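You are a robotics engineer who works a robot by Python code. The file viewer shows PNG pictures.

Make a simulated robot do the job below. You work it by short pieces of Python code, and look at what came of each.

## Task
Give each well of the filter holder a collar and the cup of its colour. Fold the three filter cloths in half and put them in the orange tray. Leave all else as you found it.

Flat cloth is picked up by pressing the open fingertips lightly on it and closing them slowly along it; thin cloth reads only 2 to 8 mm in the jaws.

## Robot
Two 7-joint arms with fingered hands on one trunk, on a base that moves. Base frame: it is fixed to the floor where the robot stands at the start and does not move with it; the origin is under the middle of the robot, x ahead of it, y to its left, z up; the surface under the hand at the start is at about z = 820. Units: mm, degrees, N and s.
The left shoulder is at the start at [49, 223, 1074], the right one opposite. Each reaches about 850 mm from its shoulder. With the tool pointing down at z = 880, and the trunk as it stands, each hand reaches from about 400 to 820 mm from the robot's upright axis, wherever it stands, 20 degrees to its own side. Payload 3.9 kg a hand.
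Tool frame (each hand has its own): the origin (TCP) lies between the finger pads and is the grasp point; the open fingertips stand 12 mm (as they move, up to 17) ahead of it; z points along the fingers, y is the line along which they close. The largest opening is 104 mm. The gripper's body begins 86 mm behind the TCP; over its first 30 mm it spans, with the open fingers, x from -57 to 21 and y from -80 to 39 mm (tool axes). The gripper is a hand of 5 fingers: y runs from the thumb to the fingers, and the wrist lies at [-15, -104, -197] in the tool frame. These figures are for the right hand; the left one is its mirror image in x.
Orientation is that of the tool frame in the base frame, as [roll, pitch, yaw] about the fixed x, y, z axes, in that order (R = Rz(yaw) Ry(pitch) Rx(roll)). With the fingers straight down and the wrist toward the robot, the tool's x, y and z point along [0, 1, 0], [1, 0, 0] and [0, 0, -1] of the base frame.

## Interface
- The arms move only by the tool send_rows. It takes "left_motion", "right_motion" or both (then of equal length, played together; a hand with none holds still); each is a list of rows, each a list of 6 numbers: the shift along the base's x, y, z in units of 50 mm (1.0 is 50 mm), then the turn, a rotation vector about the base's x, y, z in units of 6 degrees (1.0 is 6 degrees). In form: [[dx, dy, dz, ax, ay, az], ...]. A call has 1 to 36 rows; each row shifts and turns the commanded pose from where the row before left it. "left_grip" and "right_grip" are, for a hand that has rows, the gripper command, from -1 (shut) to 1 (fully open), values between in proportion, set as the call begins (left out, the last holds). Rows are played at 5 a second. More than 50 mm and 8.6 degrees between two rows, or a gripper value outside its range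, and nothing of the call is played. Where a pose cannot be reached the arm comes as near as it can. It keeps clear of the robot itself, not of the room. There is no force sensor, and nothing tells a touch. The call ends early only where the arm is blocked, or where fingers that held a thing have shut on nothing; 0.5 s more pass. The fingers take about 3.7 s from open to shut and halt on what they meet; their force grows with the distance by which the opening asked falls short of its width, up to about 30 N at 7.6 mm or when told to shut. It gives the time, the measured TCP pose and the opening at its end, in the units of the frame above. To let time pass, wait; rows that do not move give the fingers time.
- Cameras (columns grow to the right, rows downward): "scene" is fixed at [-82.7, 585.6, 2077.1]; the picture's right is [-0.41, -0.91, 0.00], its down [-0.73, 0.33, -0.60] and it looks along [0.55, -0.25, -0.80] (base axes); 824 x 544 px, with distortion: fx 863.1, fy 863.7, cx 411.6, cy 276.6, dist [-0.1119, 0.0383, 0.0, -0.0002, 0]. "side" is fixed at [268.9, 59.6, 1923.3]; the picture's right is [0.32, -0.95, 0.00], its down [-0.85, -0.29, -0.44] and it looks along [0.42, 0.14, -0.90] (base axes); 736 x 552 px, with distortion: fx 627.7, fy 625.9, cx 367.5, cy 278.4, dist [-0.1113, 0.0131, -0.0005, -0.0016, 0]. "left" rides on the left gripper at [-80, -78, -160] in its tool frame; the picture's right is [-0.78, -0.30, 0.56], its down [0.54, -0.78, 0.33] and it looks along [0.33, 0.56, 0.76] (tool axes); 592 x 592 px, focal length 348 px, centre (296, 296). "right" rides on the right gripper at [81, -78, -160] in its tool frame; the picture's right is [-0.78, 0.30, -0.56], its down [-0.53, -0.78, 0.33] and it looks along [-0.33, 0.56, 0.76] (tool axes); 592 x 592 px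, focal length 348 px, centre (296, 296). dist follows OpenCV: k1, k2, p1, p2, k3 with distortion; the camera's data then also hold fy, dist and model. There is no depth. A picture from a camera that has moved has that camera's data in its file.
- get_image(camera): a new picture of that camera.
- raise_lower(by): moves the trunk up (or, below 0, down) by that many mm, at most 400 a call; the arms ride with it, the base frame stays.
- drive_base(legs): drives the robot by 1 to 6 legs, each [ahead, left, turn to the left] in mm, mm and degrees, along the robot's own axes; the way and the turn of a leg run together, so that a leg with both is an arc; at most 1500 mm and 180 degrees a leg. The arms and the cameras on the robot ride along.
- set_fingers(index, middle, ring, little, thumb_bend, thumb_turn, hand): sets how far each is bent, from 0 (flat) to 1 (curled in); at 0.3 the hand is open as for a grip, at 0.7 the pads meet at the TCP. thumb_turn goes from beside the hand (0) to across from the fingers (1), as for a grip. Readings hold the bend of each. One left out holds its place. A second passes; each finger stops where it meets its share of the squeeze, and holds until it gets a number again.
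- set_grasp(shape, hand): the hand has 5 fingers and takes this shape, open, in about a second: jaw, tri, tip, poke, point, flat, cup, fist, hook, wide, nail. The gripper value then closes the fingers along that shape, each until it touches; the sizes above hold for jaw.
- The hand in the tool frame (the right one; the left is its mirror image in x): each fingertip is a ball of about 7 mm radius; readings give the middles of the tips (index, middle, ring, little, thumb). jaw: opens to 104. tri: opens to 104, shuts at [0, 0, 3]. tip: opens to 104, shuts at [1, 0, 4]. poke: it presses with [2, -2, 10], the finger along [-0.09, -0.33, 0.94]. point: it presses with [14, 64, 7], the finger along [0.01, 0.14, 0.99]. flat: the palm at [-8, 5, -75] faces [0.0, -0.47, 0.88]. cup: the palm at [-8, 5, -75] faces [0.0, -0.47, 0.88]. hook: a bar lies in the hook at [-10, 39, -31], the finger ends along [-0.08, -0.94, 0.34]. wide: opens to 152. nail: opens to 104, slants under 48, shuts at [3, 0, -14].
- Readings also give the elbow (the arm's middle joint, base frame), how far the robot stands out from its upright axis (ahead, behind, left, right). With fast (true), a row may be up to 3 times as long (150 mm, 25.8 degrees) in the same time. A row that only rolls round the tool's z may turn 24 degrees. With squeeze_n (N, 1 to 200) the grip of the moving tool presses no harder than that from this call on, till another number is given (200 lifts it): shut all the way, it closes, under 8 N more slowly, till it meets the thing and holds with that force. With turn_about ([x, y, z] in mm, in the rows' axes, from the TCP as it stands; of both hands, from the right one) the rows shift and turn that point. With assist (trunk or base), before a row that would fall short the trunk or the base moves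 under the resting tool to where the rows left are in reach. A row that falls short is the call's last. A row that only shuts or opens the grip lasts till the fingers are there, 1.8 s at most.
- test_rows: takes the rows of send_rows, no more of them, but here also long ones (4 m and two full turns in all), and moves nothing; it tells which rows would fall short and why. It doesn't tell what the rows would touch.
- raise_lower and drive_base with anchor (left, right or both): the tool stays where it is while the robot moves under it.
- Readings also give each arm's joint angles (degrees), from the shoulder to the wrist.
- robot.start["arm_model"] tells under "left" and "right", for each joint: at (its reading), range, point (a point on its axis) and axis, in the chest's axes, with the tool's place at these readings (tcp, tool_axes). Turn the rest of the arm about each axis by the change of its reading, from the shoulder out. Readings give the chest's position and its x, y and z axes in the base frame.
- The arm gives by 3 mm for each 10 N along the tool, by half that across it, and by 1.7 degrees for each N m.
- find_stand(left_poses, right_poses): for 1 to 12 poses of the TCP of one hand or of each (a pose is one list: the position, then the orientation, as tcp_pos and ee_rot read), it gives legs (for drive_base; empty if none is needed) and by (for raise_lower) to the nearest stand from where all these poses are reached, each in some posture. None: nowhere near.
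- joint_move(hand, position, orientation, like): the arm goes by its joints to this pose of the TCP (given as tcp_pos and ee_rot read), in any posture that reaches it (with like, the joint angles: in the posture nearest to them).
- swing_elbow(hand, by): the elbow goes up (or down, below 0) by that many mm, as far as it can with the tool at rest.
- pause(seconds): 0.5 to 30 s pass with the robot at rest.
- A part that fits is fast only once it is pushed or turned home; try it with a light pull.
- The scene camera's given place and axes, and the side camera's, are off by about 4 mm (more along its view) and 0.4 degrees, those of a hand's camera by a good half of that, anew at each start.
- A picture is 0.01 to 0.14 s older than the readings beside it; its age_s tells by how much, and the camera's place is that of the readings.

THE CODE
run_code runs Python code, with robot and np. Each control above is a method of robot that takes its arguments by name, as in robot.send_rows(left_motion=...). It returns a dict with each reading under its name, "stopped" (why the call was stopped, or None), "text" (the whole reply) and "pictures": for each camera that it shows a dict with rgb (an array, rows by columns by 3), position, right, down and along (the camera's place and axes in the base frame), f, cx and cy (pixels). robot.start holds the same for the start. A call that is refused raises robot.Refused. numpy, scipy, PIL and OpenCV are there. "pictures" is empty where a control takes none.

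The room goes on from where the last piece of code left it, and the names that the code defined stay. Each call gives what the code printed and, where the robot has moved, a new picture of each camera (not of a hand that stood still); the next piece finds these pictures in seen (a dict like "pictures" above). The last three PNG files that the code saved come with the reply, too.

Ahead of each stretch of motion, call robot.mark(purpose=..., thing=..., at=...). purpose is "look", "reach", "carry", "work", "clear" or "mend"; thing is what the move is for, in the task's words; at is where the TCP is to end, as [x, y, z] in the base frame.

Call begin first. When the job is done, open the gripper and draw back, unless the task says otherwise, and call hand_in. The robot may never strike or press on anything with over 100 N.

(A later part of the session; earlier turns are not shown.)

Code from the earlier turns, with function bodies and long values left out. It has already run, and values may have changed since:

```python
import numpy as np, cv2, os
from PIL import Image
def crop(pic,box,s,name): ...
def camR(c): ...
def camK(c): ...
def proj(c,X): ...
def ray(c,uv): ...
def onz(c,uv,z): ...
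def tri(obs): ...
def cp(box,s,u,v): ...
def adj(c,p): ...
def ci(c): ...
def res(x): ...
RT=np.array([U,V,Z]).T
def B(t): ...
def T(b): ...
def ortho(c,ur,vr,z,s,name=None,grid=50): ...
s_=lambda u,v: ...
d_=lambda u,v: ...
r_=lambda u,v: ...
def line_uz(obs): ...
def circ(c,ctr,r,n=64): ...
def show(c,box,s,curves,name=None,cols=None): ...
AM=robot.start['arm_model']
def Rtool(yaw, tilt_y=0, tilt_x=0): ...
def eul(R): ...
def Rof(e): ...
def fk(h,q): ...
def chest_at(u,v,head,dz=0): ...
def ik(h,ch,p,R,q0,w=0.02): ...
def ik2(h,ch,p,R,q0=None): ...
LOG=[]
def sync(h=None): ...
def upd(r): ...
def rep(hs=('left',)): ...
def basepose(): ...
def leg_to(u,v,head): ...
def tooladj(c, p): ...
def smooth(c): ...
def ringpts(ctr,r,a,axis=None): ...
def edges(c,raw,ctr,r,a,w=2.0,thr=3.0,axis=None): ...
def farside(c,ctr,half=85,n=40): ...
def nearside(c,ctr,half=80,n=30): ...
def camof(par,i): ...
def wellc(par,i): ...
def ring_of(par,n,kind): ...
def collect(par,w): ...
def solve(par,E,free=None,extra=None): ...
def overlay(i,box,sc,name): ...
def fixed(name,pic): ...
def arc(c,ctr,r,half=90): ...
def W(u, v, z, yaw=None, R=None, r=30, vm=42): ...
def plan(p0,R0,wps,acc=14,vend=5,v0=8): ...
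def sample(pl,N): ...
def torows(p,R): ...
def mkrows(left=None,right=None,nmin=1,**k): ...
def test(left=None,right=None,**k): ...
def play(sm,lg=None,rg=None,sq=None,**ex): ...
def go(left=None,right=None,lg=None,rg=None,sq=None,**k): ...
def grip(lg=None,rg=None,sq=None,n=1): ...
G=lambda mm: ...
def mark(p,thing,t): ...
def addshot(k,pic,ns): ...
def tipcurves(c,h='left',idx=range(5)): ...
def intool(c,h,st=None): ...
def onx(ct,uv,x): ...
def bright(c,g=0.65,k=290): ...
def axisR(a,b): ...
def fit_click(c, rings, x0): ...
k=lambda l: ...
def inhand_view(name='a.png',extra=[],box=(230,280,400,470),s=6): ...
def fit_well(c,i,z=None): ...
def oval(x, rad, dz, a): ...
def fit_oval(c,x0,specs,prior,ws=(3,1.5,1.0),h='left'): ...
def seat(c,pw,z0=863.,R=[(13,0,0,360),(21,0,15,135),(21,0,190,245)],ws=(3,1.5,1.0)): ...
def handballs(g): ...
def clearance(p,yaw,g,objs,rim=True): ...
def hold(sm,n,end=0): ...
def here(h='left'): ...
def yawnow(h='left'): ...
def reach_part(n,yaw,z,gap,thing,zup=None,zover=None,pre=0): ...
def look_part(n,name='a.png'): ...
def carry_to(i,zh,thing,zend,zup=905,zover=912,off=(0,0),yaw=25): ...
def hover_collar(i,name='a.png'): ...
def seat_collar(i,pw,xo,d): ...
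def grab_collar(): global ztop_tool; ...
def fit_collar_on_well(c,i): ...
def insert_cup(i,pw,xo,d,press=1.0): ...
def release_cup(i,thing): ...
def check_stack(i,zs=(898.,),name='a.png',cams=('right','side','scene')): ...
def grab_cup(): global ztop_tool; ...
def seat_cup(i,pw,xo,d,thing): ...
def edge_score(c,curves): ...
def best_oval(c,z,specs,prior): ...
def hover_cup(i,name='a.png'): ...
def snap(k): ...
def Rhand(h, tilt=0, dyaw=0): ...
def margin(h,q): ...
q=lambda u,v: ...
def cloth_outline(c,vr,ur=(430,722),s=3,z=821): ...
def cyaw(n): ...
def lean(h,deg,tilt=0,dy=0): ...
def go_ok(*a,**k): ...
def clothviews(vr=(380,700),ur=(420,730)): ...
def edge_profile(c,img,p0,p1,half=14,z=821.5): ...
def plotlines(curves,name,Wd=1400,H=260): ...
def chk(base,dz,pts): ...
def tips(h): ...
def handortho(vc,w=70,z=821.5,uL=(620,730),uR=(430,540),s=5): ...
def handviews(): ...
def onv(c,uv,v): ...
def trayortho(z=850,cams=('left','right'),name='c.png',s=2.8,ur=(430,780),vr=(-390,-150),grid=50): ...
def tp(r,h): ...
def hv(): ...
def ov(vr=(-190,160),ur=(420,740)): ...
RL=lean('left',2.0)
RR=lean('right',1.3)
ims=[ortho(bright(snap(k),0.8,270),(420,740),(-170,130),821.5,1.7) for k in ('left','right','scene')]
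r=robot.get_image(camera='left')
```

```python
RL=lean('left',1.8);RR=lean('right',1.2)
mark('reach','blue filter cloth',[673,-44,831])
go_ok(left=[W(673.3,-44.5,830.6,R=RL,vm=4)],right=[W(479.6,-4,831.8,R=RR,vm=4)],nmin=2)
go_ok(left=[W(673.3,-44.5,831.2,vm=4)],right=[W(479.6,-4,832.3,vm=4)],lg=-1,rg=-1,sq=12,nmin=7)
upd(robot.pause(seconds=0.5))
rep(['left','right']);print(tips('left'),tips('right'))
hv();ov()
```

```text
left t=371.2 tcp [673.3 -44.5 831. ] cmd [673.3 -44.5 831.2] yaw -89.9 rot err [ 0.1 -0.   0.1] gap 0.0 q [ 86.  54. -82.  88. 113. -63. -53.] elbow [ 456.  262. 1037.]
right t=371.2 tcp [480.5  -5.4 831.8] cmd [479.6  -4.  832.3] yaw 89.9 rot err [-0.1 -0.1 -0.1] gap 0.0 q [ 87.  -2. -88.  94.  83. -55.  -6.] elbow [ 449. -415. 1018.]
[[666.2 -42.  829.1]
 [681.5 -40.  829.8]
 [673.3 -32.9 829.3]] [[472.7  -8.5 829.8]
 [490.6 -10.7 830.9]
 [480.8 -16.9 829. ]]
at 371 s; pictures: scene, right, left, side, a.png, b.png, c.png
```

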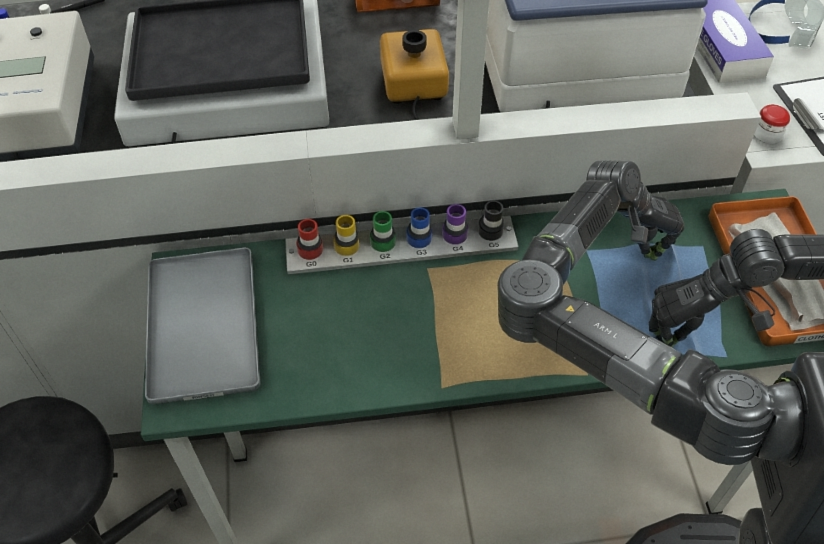

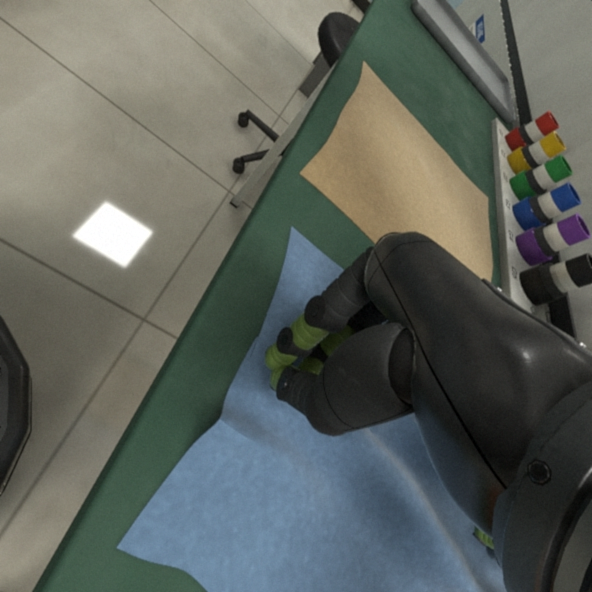

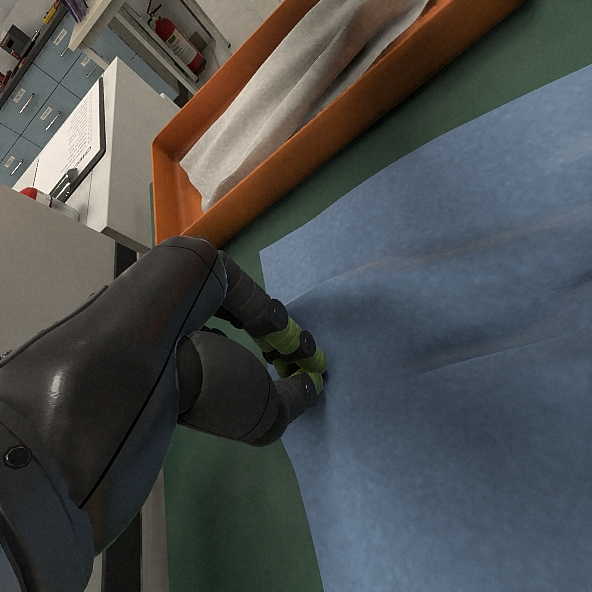

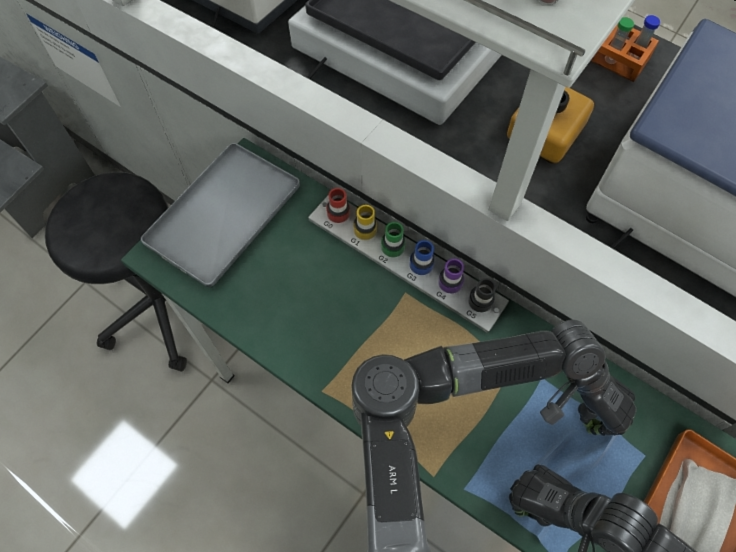

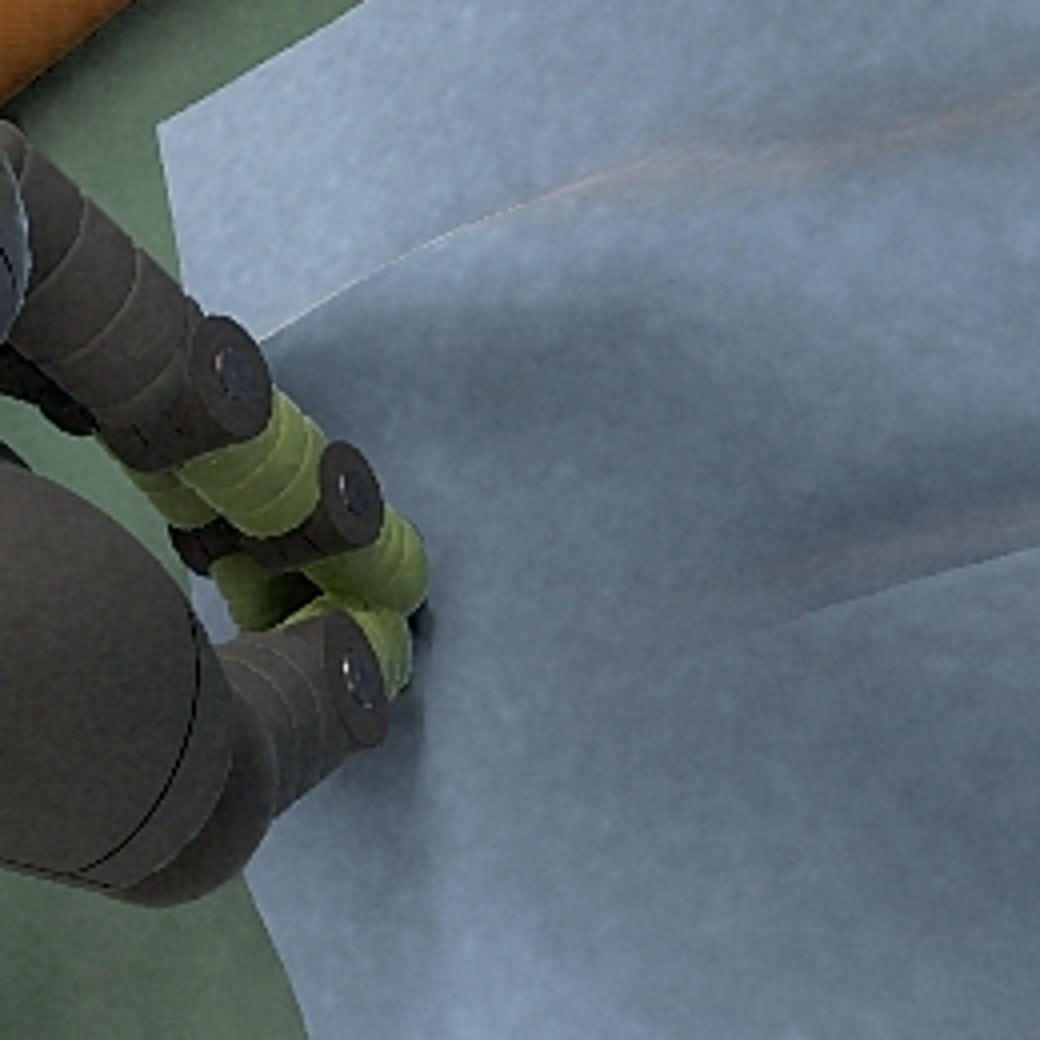

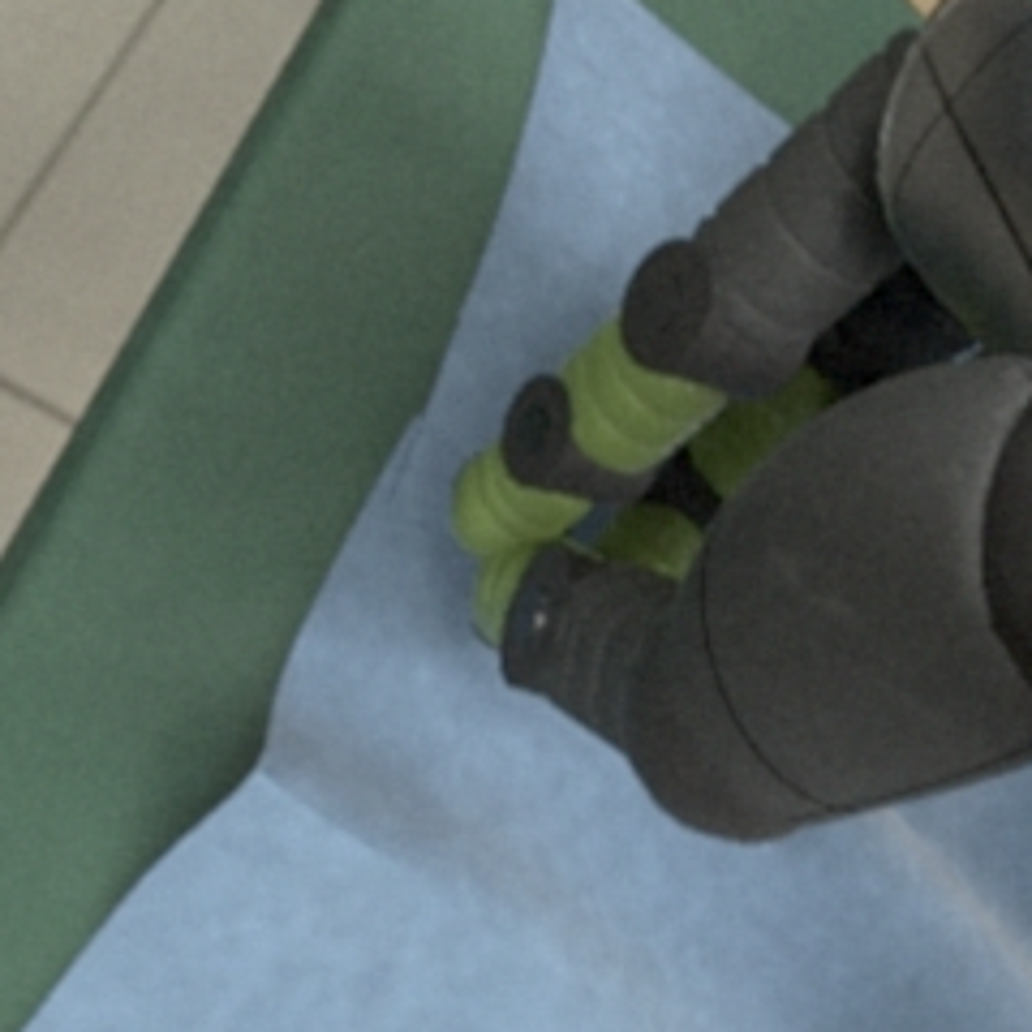

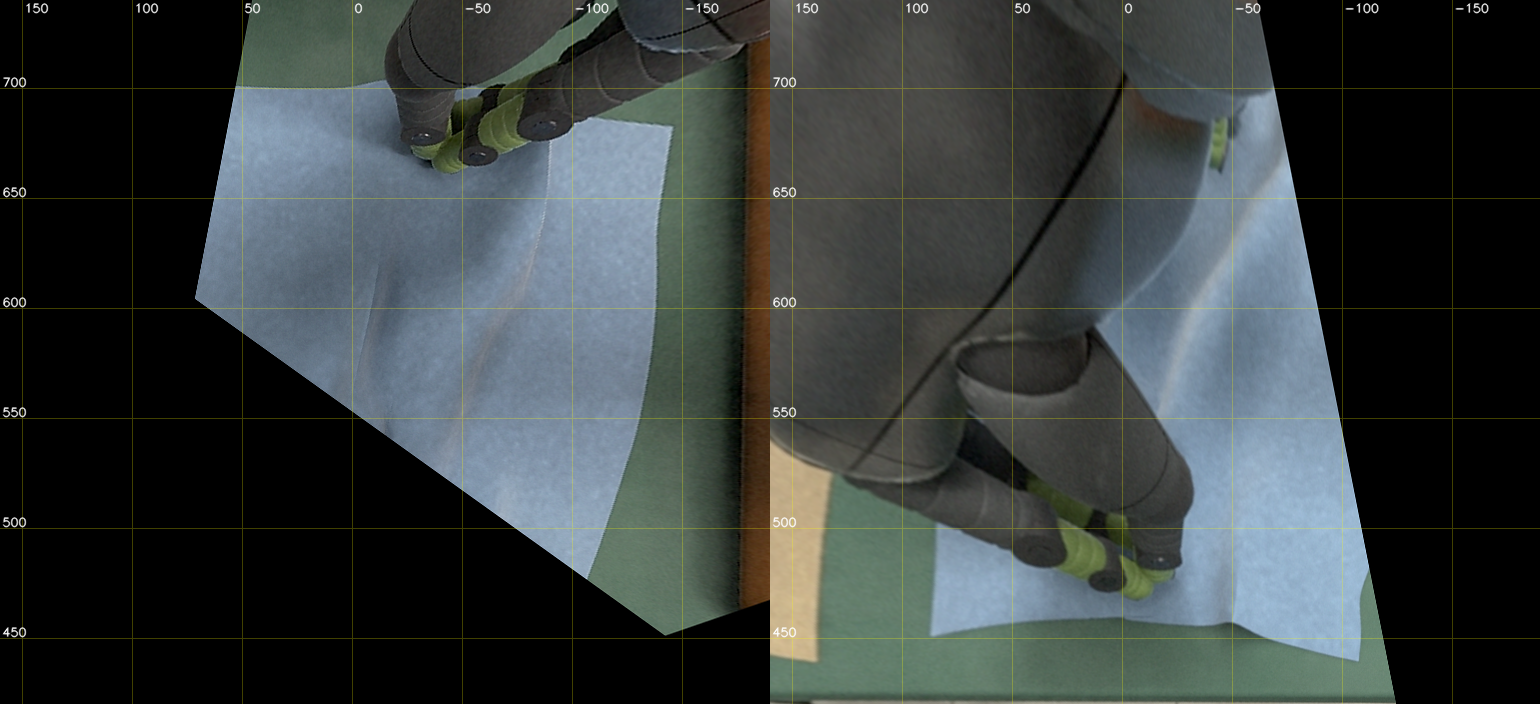

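```python
np.set_printoptions(linewidth=200,precision=1,suppress=True)
for h in ('left','right'):
    rows=[]
    for i,r in enumerate(LOG):
        if r.get(h+'_shape')!='tri' or i<64: continue
        a=T(np.array(r[h+'_tcp_pos']));f=np.array(r[h+'_fingertips'])[[0,1,4]]
        t=tp(r,h);R=RT.T@Rof(r[h+'_ee_rot'])
        ln=np.degrees(np.arcsin(R[2,1]))
        rows.append((a[2]<835,f[:2,1].mean()-f[2,1],i,a[2],ln,f[:,1],f[:,2],t[:,2]))
    for x in sorted(rows,key=lambda x:(x[0],x[1])):
        if x[0] or x[1]>18: print(h[0],'press' if x[0] else 'free ','span %.0f'%x[1],x[2],'z %.1f'%x[3],'lean %.1f'%x[4],'y',x[5],'ztool',x[6],'z',x[7])
```

```text
8 -23.7] ztool [3.9 3.4 2.8] z [830.1 830.6 829.3]
l press span 50 144 z 833.1 lean 1.8 y [ 23.   23.7 -26.3] ztool [3.6 3.5 2.7] z [830.2 830.3 829.6]
l press span 51 130 z 832.1 lean 0.1 y [ 24.2  25.1 -25.9] ztool [4.2 3.2 2.9] z [827.9 829.  829.2]
l press span 54 96 z 832.7 lean 1.5 y [ 26.3  24.9 -27.9] ztool [4.  3.5 3.1] z [829.4 829.9 828.9]
l press span 56 66 z 832.0 lean 0.3 y [ 26.9  27.6 -29. ] ztool [4.2 4.2 2.8] z [828.  827.9 829. ]
l press span 59 85 z 832.9 lean 1.5 y [ 29.1  29.  -30. ] ztool [3.5 4.7 2.2] z [830.1 829.  829.9]
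l press span 61 86 z 832.2 lean -0.4 y [ 29.1  29.  -31.7] ztool [3.5 4.7 2.9] z [828.5 827.3 829.5]
l press span 64 70 z 831.7 lean 0.3 y [ 31.3  34.9 -30.9] ztool [4.1 4.6 2. ] z [827.8 827.2 829.5]
l press span 75 141 z 832.5 lean 1.3 y [ 37.9  38.4 -37. ] ztool [3.9 3.5 2.9] z [829.4 829.9 828.8]
l press span 75 71 z 833.6 lean 3.2 y [ 38.8  37.4 -37.2] ztool [4.2 4.4 3.2] z [831.5 831.3 828.3]
l press span 77 135 z 832.1 lean 0.5 y [ 38.   38.4 -39. ] ztool [3.9 3.6 3.5] z [828.5 828.9 828.3]
l press span 78 142 z 832.7 lean 1.7 y [ 38.2  39.2 -39.8] ztool [4.2 4.4 2.7] z [829.6 829.5 828.8]
l press span 86 91 z 832.0 lean 0.8 y [ 42.5  44.9 -42.5] ztool [3.5 4.5 3.4] z [829.1 828.1 828. ]
l press span 94 84 z 832.1 lean 1.5 y [ 45.6  46.3 -47.9] ztool [4.3 4.2 3.2] z [829.  829.1 827.6]
l press span 116 69 z 831.4 lean 0.5 y [ 53.9  59.1 -59.6] ztool [4.4 4.1 2.1] z [827.5 827.8 828.8]
l press span 118 77 z 832.6 lean 3.0 y [ 58.9  59.1 -59.1] ztool [3.2 3.6 1.7] z [832.5 832.1 827.8]
l press span 119 76 z 831.1 lean 0.7 y [ 58.9  59.1 -60.1] ztool [3.2 3.6 0.8] z [828.6 828.3 829.6]
r free  span 23 115 z 835.5 lean -0.7 y [ 11.4  12.3 -11.2] ztool [4.1 3.  1.2] z [831.2 832.4 834.4]
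r free  span 41 106 z 842.7 lean 2.1 y [ 20.8  20.6 -20.6] ztool [4.6 3.3 3.2] z [838.9 840.1 838.7]
r free  span 41 107 z 837.8 lean 2.1 y [ 20.8  20.6 -20.6] ztool [4.6 3.3 3.2] z [833.9 835.3 833.8]
r free  span 44 121 z 836.4 lean -0.9 y [ 20.6  21.6 -23.2] ztool [3.7 4.3 3.6] z [832.4 831.8 833.2]
r free  span 45 120 z 842.9 lean -1.0 y [ 22.2  21.6 -23.2] ztool [4.1 4.3 3.6] z [838.4 838.3 839.7]
r free  span 46 119 z 844.7 lean -1.0 y [ 22.2  22.9 -23.2] ztool [4.1 4.  3.6] z [840.2 840.3 841.5]
r free  span 49 137 z 838.9 lean 1.3 y [ 23.9  24.  -24.7] ztool [4.2 3.7 4. ] z [835.2 835.8 834.3]
r free  span 51 129 z 880.9 lean 0.1 y [ 25.6  25.1 -26. ] ztool [3.8 4.1 2.7] z [877.1 876.8 878.2]
r free  span 52 110 z 836.7 lean -0.6 y [ 25.1  25.1 -26.4] ztool [3.9 3.9 2.3] z [832.5 832.6 834.7]
r free  span 52 111 z 836.7 lean -0.8 y [ 25.1  25.1 -26.4] ztool [3.9 3.9 2.3] z [832.4 832.5 834.8]
r free  span 52 112 z 844.0 lean -1.1 y [ 25.1  25.1 -26.5] ztool [3.9 3.9 2.7] z [839.6 839.6 841.8]
r free  span 52 113 z 844.1 lean -1.1 y [ 25.1  25.1 -26.5] ztool [3.9 3.9 2.7] z [839.7 839.7 841.9]
r free  span 52 114 z 836.4 lean -1.1 y [ 25.1  25.1 -26.5] ztool [3.9 3.9 2.7] z [832.  832.  834.2]
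r free  span 56 92 z 858.4 lean 0.6 y [ 26.4  27.9 -28.6] ztool [3.7 3.9 3.3] z [855.  854.8 854.8]
r free  span 61 65 z 859.7 lean 0.1 y [ 30.7  29.7 -30.8] ztool [4.4 3.7 2.8] z [855.4 856.  856.8]
r free  span 68 138 z 837.7 lean 1.3 y [ 33.6  33.  -35.2] ztool [3.8 3.7 2.9] z [834.6 834.8 834. ]
r free  span 74 109 z 845.3 lean -1.1 y [ 35.7  36.3 -37.6] ztool [4.4 4.3 3.7] z [840.2 840.3 842.3]
r free  span 77 108 z 837.5 lean 1.9 y [ 37.3  36.3 -39.8] ztool [4.1 4.3 2.4] z [834.6 834.4 833.8]
r free  span 77 134 z 838.2 lean 0.4 y [ 38.1  38.2 -39. ] ztool [4.2 4.3 2.8] z [834.3 834.2 835.1]
r free  span 92 83 z 835.2 lean 0.8 y [ 45.4  46.1 -46.6] ztool [3.9 4.3 2.5] z [831.9 831.5 832. ]
r free  span 117 82 z 846.4 lean -2.2 y [ 59.1  58.5 -58.2] ztool [2.6 3.7 0.6] z [841.5 840.5 848. ]
r press span 6 88 z 832.3 lean 0.7 y [ 5.4  2.3 -1.7] ztool [ 3.2  1.3 -0.7] z [829.1 831.  833. ]
r press span 7 145 z 831.8 lean 1.1 y [ -3.2  -5.3 -11.6] ztool [1.9 0.8 2.6] z [829.8 830.9 829. ]
r press span 8 133 z 833.7 lean 0.6 y [ -2.   -2.8 -10.3] ztool [2.8 3.9 4.5] z [830.9 829.8 829.1]
r press span 8 67 z 832.7 lean 0.1 y [-0.7 -1.5 -9.5] ztool [3.  2.9 2.5] z [829.7 829.8 830.2]
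r press span 14 95 z 831.5 lean 0.5 y [ 9.1  8.9 -5.5] ztool [ 3.   2.7 -0.3] z [828.6 828.9 831.8]
r press span 14 96 z 831.4 lean 0.5 y [ 9.1  8.9 -5.5] ztool [ 3.   2.7 -0.3] z [828.5 828.8 831.7]
r press span 14 97 z 831.4 lean 0.5 y [ 9.1  8.9 -5.5] ztool [ 3.   2.7 -0.3] z [828.5 828.8 831.7]
r press span 14 98 z 831.4 lean 0.5 y [ 9.1  8.9 -5.5] ztool [ 3.   2.7 -0.3] z [828.5 828.8 831.7]
r press span 19 122 z 834.7 lean -0.9 y [10.3 10.  -8.9] ztool [2.8 1.9 0.4] z [831.7 832.7 834.4]
r press span 20 94 z 831.4 lean 0.6 y [11.9 12.7 -7.8] ztool [3.8 2.3 1.3] z [827.7 829.2 830. ]
r press span 25 87 z 832.2 lean 1.5 y [ 10.8  12.5 -13.5] ztool [3.8 2.7 1.7] z [828.7 829.8 830.1]
r press span 33 132 z 832.9 lean 0.8 y [ 14.3  14.6 -18.5] ztool [4.3 2.9 3.1] z [828.8 830.2 829.5]
r press span 33 131 z 833.8 lean 2.7 y [ 14.3  14.6 -18.7] ztool [4.3 2.9 2.9] z [830.2 831.6 830. ]
r press span 37 136 z 832.1 lean 0.7 y [ 21.8  19.3 -16.9] ztool [3.9 3.2 1.6] z [828.5 829.2 830.3]
r press span 39 72 z 832.9 lean 2.4 y [ 18.3  20.6 -19.2] ztool [3.3 3.  1.5] z [830.4 830.8 830.6]
r press span 41 90 z 832.9 lean 1.2 y [ 20.5  19.7 -20.7] ztool [3.5 4.4 2.8] z [829.8 828.9 829.7]
r press span 48 143 z 833.5 lean 1.2 y [ 24.   23.2 -24.7] ztool [3.9 2.7 2.7] z [830.1 831.3 830.3]
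r press span 49 144 z 833.0 lean 1.0 y [ 22.8  23.2 -25.9] ztool [4.1 2.7 3.1] z [829.3 830.7 829.4]
r press span 51 140 z 832.7 lean 0.7 y [ 18.8  20.3 -31. ] ztool [3.6 3.2 2.4] z [829.3 829.8 829.9]
r press span 51 130 z 833.5 lean 3.2 y [ 25.6  25.1 -26. ] ztool [3.8 4.1 2.7] z [831.1 830.8 829.4]
r press span 52 93 z 832.6 lean 0.5 y [ 24.7  25.9 -26.2] ztool [3.8 3.8 3.1] z [829.  829.  829.3]
r press span 53 85 z 832.9 lean 0.9 y [ 23.4  22.8 -29.9] ztool [3.7 2.3 2.9] z [829.6 830.9 829.5]
r press span 54 86 z 833.0 lean 1.0 y [ 23.1  23.  -30.7] ztool [4.  4.6 3.9] z [829.4 828.8 828.6]
r press span 57 66 z 832.3 lean 0.2 y [ 28.2  27.  -29.4] ztool [4.  3.7 3.2] z [828.4 828.7 829. ]
r press span 66 141 z 832.7 lean 0.4 y [ 32.6  32.2 -33.6] ztool [4.  2.5 3.2] z [828.9 830.4 829.3]
r press span 66 142 z 832.6 lean 0.2 y [ 30.8  29.1 -36.2] ztool [4.3 3.2 2.8] z [828.4 829.5 829.7]
r press span 68 70 z 832.4 lean 0.1 y [ 32.8  36.3 -33.7] ztool [3.2 4.1 2.9] z [829.3 828.3 829.4]
r press span 68 139 z 832.5 lean 1.2 y [ 33.6  33.  -35.2] ztool [3.8 3.7 2.9] z [829.4 829.5 828.9]
r press span 69 71 z 833.8 lean 2.4 y [ 32.3  35.5 -34.9] ztool [3.7 4.2 3.1] z [831.4 831.1 829.2]
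r press span 77 135 z 832.3 lean 0.5 y [ 38.1  38.2 -39. ] ztool [4.2 4.3 2.8] z [828.4 828.4 829.2]
r press span 92 84 z 832.3 lean 1.1 y [ 45.4  46.1 -46.6] ztool [3.9 4.3 2.5] z [829.3 828.9 828.9]
r press span 96 73 z 831.8 lean 0.8 y [ 43.3  42.9 -53. ] ztool [4.6 4.  3.4] z [827.8 828.4 827.7]
r press span 96 75 z 831.7 lean 0.9 y [ 43.3  44.3 -52.4] ztool [4.6 4.3 2.8] z [827.8 828.1 828.1]
r press span 98 74 z 831.7 lean 0.9 y [ 43.3  44.3 -54.3] ztool [4.6 4.3 3.3] z [827.8 828.1 827.5]
r press span 112 91 z 831.5 lean 1.0 y [ 56.7  57.7 -55.2] ztool [4.3 3.  1.5] z [828.2 829.5 829. ]
r press span 117 79 z 831.2 lean 1.0 y [ 59.1  58.1 -58.2] ztool [2.6 3.4 0.6] z [829.6 828.8 829.6]
r press span 117 80 z 831.4 lean 1.0 y [ 59.1  59.1 -58.2] ztool [2.6 4.3 0.6] z [829.8 828.1 829.8]
r press span 118 77 z 830.8 lean 0.9 y [ 59.1  58.8 -58.8] ztool [2.6 2.9 1.2] z [829.1 828.8 828.7]
r press span 118 76 z 831.1 lean 1.0 y [ 59.1  59.  -58.8] ztool [2.6 4.5 1.2] z [829.5 827.6 828.9]
r press span 118 81 z 834.2 lean -1.7 y [ 59.1  61.3 -58.2] ztool [2.6 3.6 0.6] z [829.8 828.8 835.3]
r press span 119 78 z 831.4 lean 1.0 y [ 59.1  59.4 -59.5] ztool [2.6 3.8 1.1] z [829.8 828.7 829.3]
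r press span 119 69 z 831.7 lean 0.4 y [ 59.1  58.7 -59.9] ztool [2.9 3.7 1.2] z [829.2 828.4 830.1]
at 371 s; pictures: none, as the robot has not moved
```

```python
mark('mend','blue filter cloth',[673,-44,848])
go_ok(left=[W(673.3,-44.5,850,vm=8)],right=[W(479.6,-4,850,vm=8)],nmin=3)
rep(['left','right']);print(tips('left'),tips('right'))
hv()
ims=[ortho(bright(snap(k),0.8,270),(420,740),(-170,130),821.5,1.7) for k in ('left','right','scene')]
Image.fromarray(np.hstack(ims)).save('c.png')
```

```text
left t=372.3 tcp [673.6 -44.6 849.1] cmd [673.3 -44.5 850. ] yaw -89.8 rot err [0.  0.1 0.2] gap 1.5 q [ 88.  54. -81.  89. 113. -65. -52.] elbow [ 456.  262. 1043.]
right t=372.3 tcp [480.5  -4.6 848.8] cmd [479.6  -4.  850. ] yaw 89.9 rot err [-0.  -0.1 -0.1] gap 0.0 q [ 89.  -2. -87.  94.  84. -56.  -5.] elbow [ 450. -415. 1027.]
[[665.5 -43.4 846.3]
 [682.8 -42.4 848.1]
 [673.1 -36.5 847.3]] [[472.8  -6.8 847.4]
 [491.3  -9.3 848.1]
 [480.6 -15.1 845.8]]
at 372 s; pictures: scene, right, left, side, a.png, b.png, c.png
```

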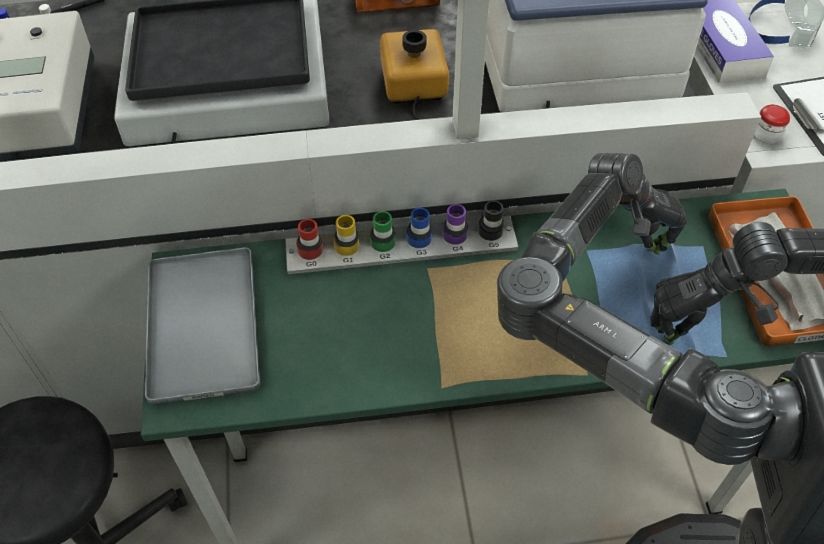

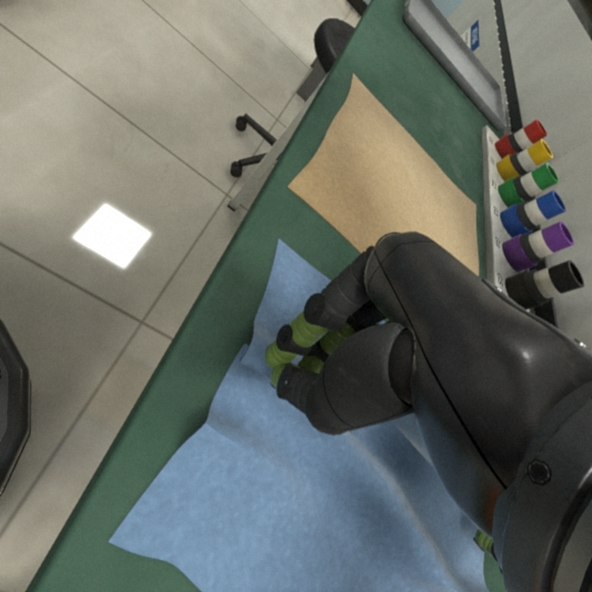

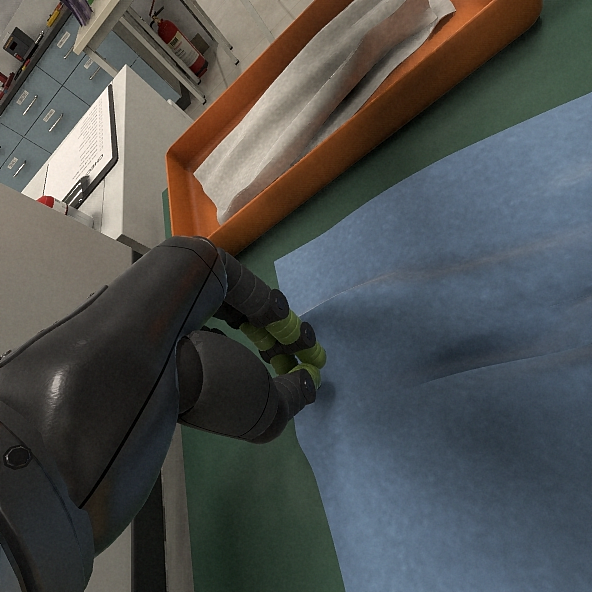

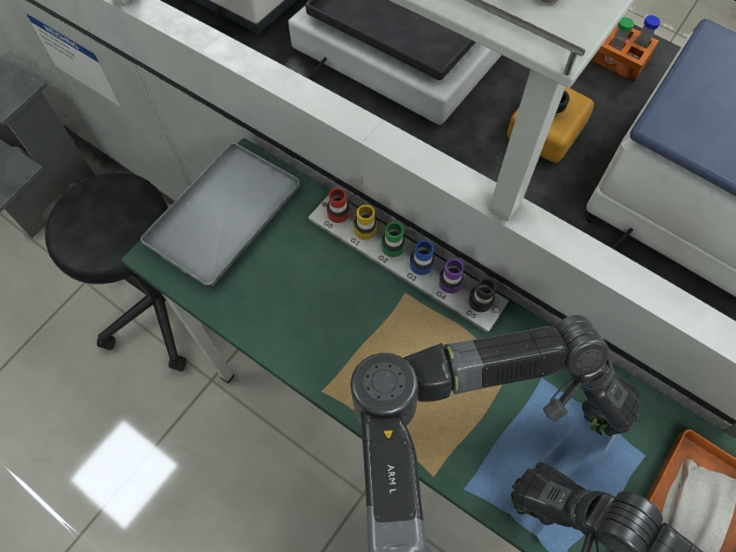

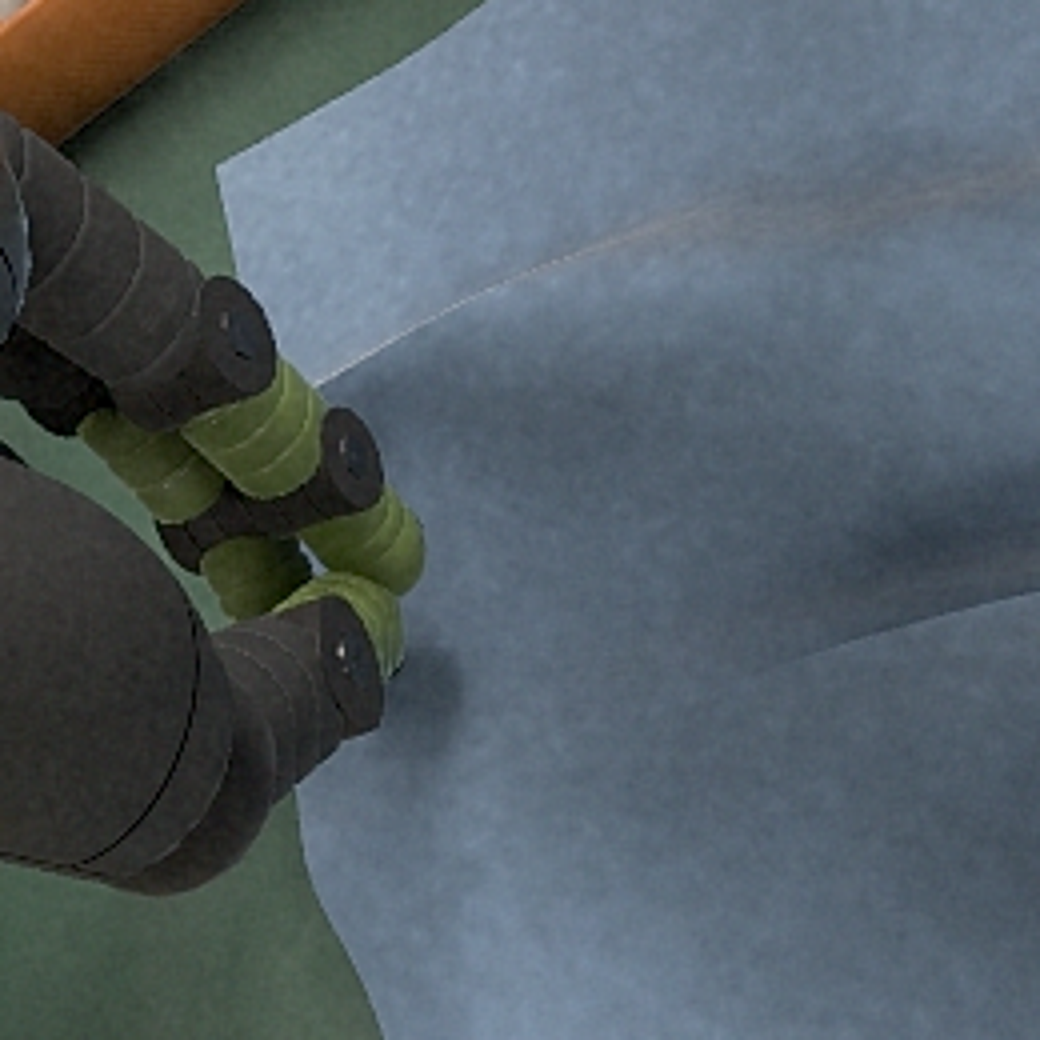

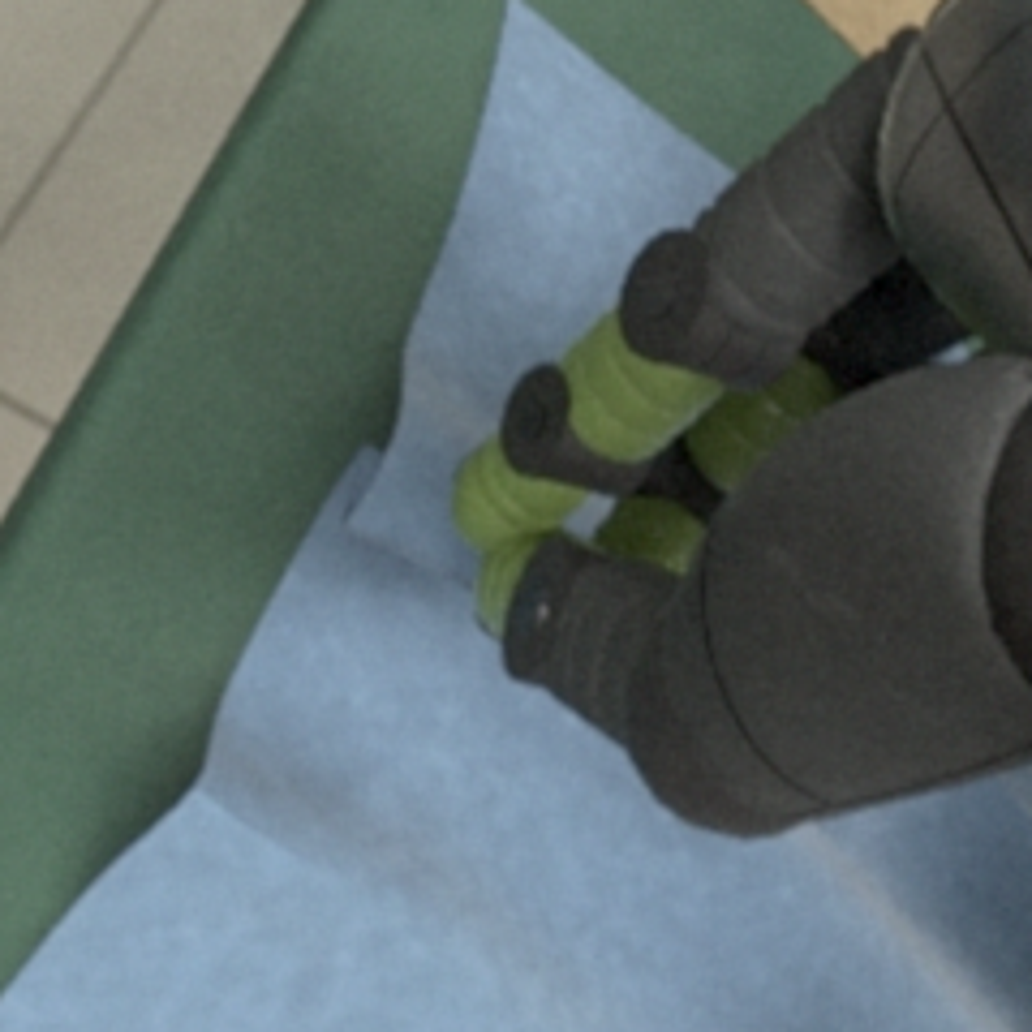

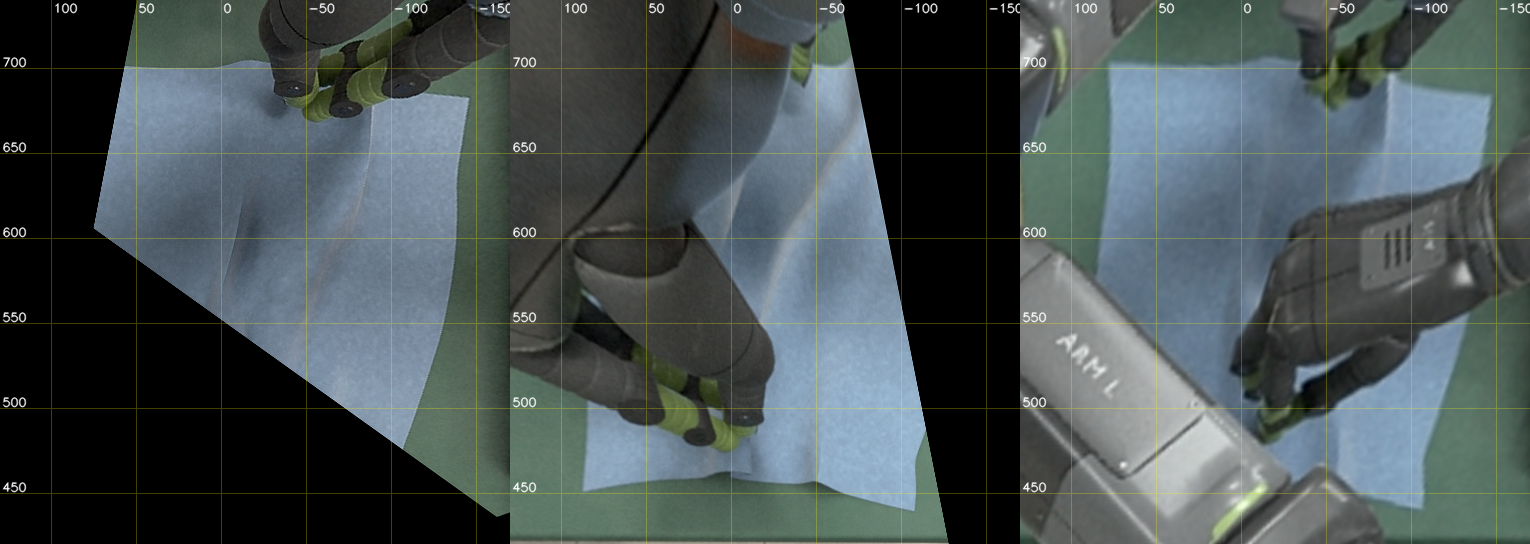

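```python
print(basepose())
print(np.array(AM['left']['range']).T,np.array(AM['right']['range']).T)
bp=basepose()
chk(tuple(bp),0,[(673,482,0,840,0),(673,482,30,840,0),(673,482,62,831,0),(673,482,40,900,0),(673,482,-20,1000,0),(700,510,-100,1085,0),(700,510,-208,1085,0)])
```

```text
[ 119.7 -161.8  -10.6]
[[ -66.  -23. -147.    2. -164. -115. -172.]
 [ 170.  147.  147.  144.  164.  115.  172.]] [[ -66.  -23. -147.    2. -164. -115. -172.]
 [ 170.  147.  147.  144.  164.  115.  172.]]
left (0, 840, 0) [ 87.  59. -81.  88. 115. -67. -57.] err 0.0 margin 48
left (30, 840, 0) [ 86.  62. -80.  87. 116. -69. -61.] err 0.0 margin 46
left (62, 831, 0) [ 85.  64. -80.  85. 118. -70. -66.] err 0.0 margin 45
left (40, 900, 0) [ 92.  63. -78.  86. 118. -76. -58.] err 0.0 margin 39
left (-20, 1000, 0) [103.  54. -76.  84. 119. -83. -45.] err 0.0 margin 32
left (-100, 1085, 0) [117.  37. -84.  67. 124. -85. -43.] err 0.0 margin 30
left (-208, 1085, 0) [117.  23. -85.  60. 123. -80. -38.] err 0.0 margin 35
right (0, 840, 0) [ 91.  -4. -90.  92.  86. -54.  -5.] err 0.0 margin 19
right (30, 840, 0) [ 91. -10. -90.  87.  86. -54.  -5.] err 0.0 margin 13
right (62, 831, 0) [ 89. -15. -90.  80.  85. -54.  -6.] err 0.0 margin 8
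right (40, 900, 0) [101. -11. -89.  85.  96. -53.  -5.] err 0.0 margin 12
right (-20, 1000, 0) [117.  -1. -87.  91. 115. -55.  -9.] err 0.0 margin 22
right (-100, 1085, 0) [120.   9. -80.  87. 123. -69. -18.] err 0.0 margin 32
right (-208, 1085, 0) [118.  25. -78.  95. 126. -74. -25.] err 0.0 margin 38
at 372 s; pictures: none, as the robot has not moved
```

```python
RL=lean('left',-1.4);RR=lean('right',-1.0)
mark('reach','blue filter cloth',[673,56,830])
go_ok(left=[W(673,50,850,R=RL,r=10),W(673,56,837,vm=12)],right=[W(482,58,850,R=RR,r=10),W(482,64,837,vm=12)],lg=G(39),rg=G(39),sq=12,nmin=8)
rep(['left','right']);print(tips('left'),tips('right'))
hv();handortho(60,uL=(615,725),uR=(425,535))
```

```text
left t=374.3 tcp [673.3  56.7 835.9] cmd [673.  56. 837.] yaw -89.9 rot err [0.  0.1 0.1] gap 38.0 q [ 86.  63. -81.  86. 116. -71. -63.] elbow [ 420.  299. 1047.]
right t=374.3 tcp [482.2  64.  836. ] cmd [482.  64. 837.] yaw 90.0 rot err [ 0.2  0.1 -0. ] gap 40.0 q [ 88. -16. -88.  80.  84. -57.  -6.] elbow [ 447. -339. 1024.]
[[663.9  30.8 831.8]
 [681.   30.5 831.5]
 [673.3  84.4 834.1]] [[474.4  90.  831.9]
 [490.5  89.9 831.7]
 [482.1  36.3 833.8]]
at 374 s; pictures: scene, right, left, side, a.png, b.png, c.png
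```

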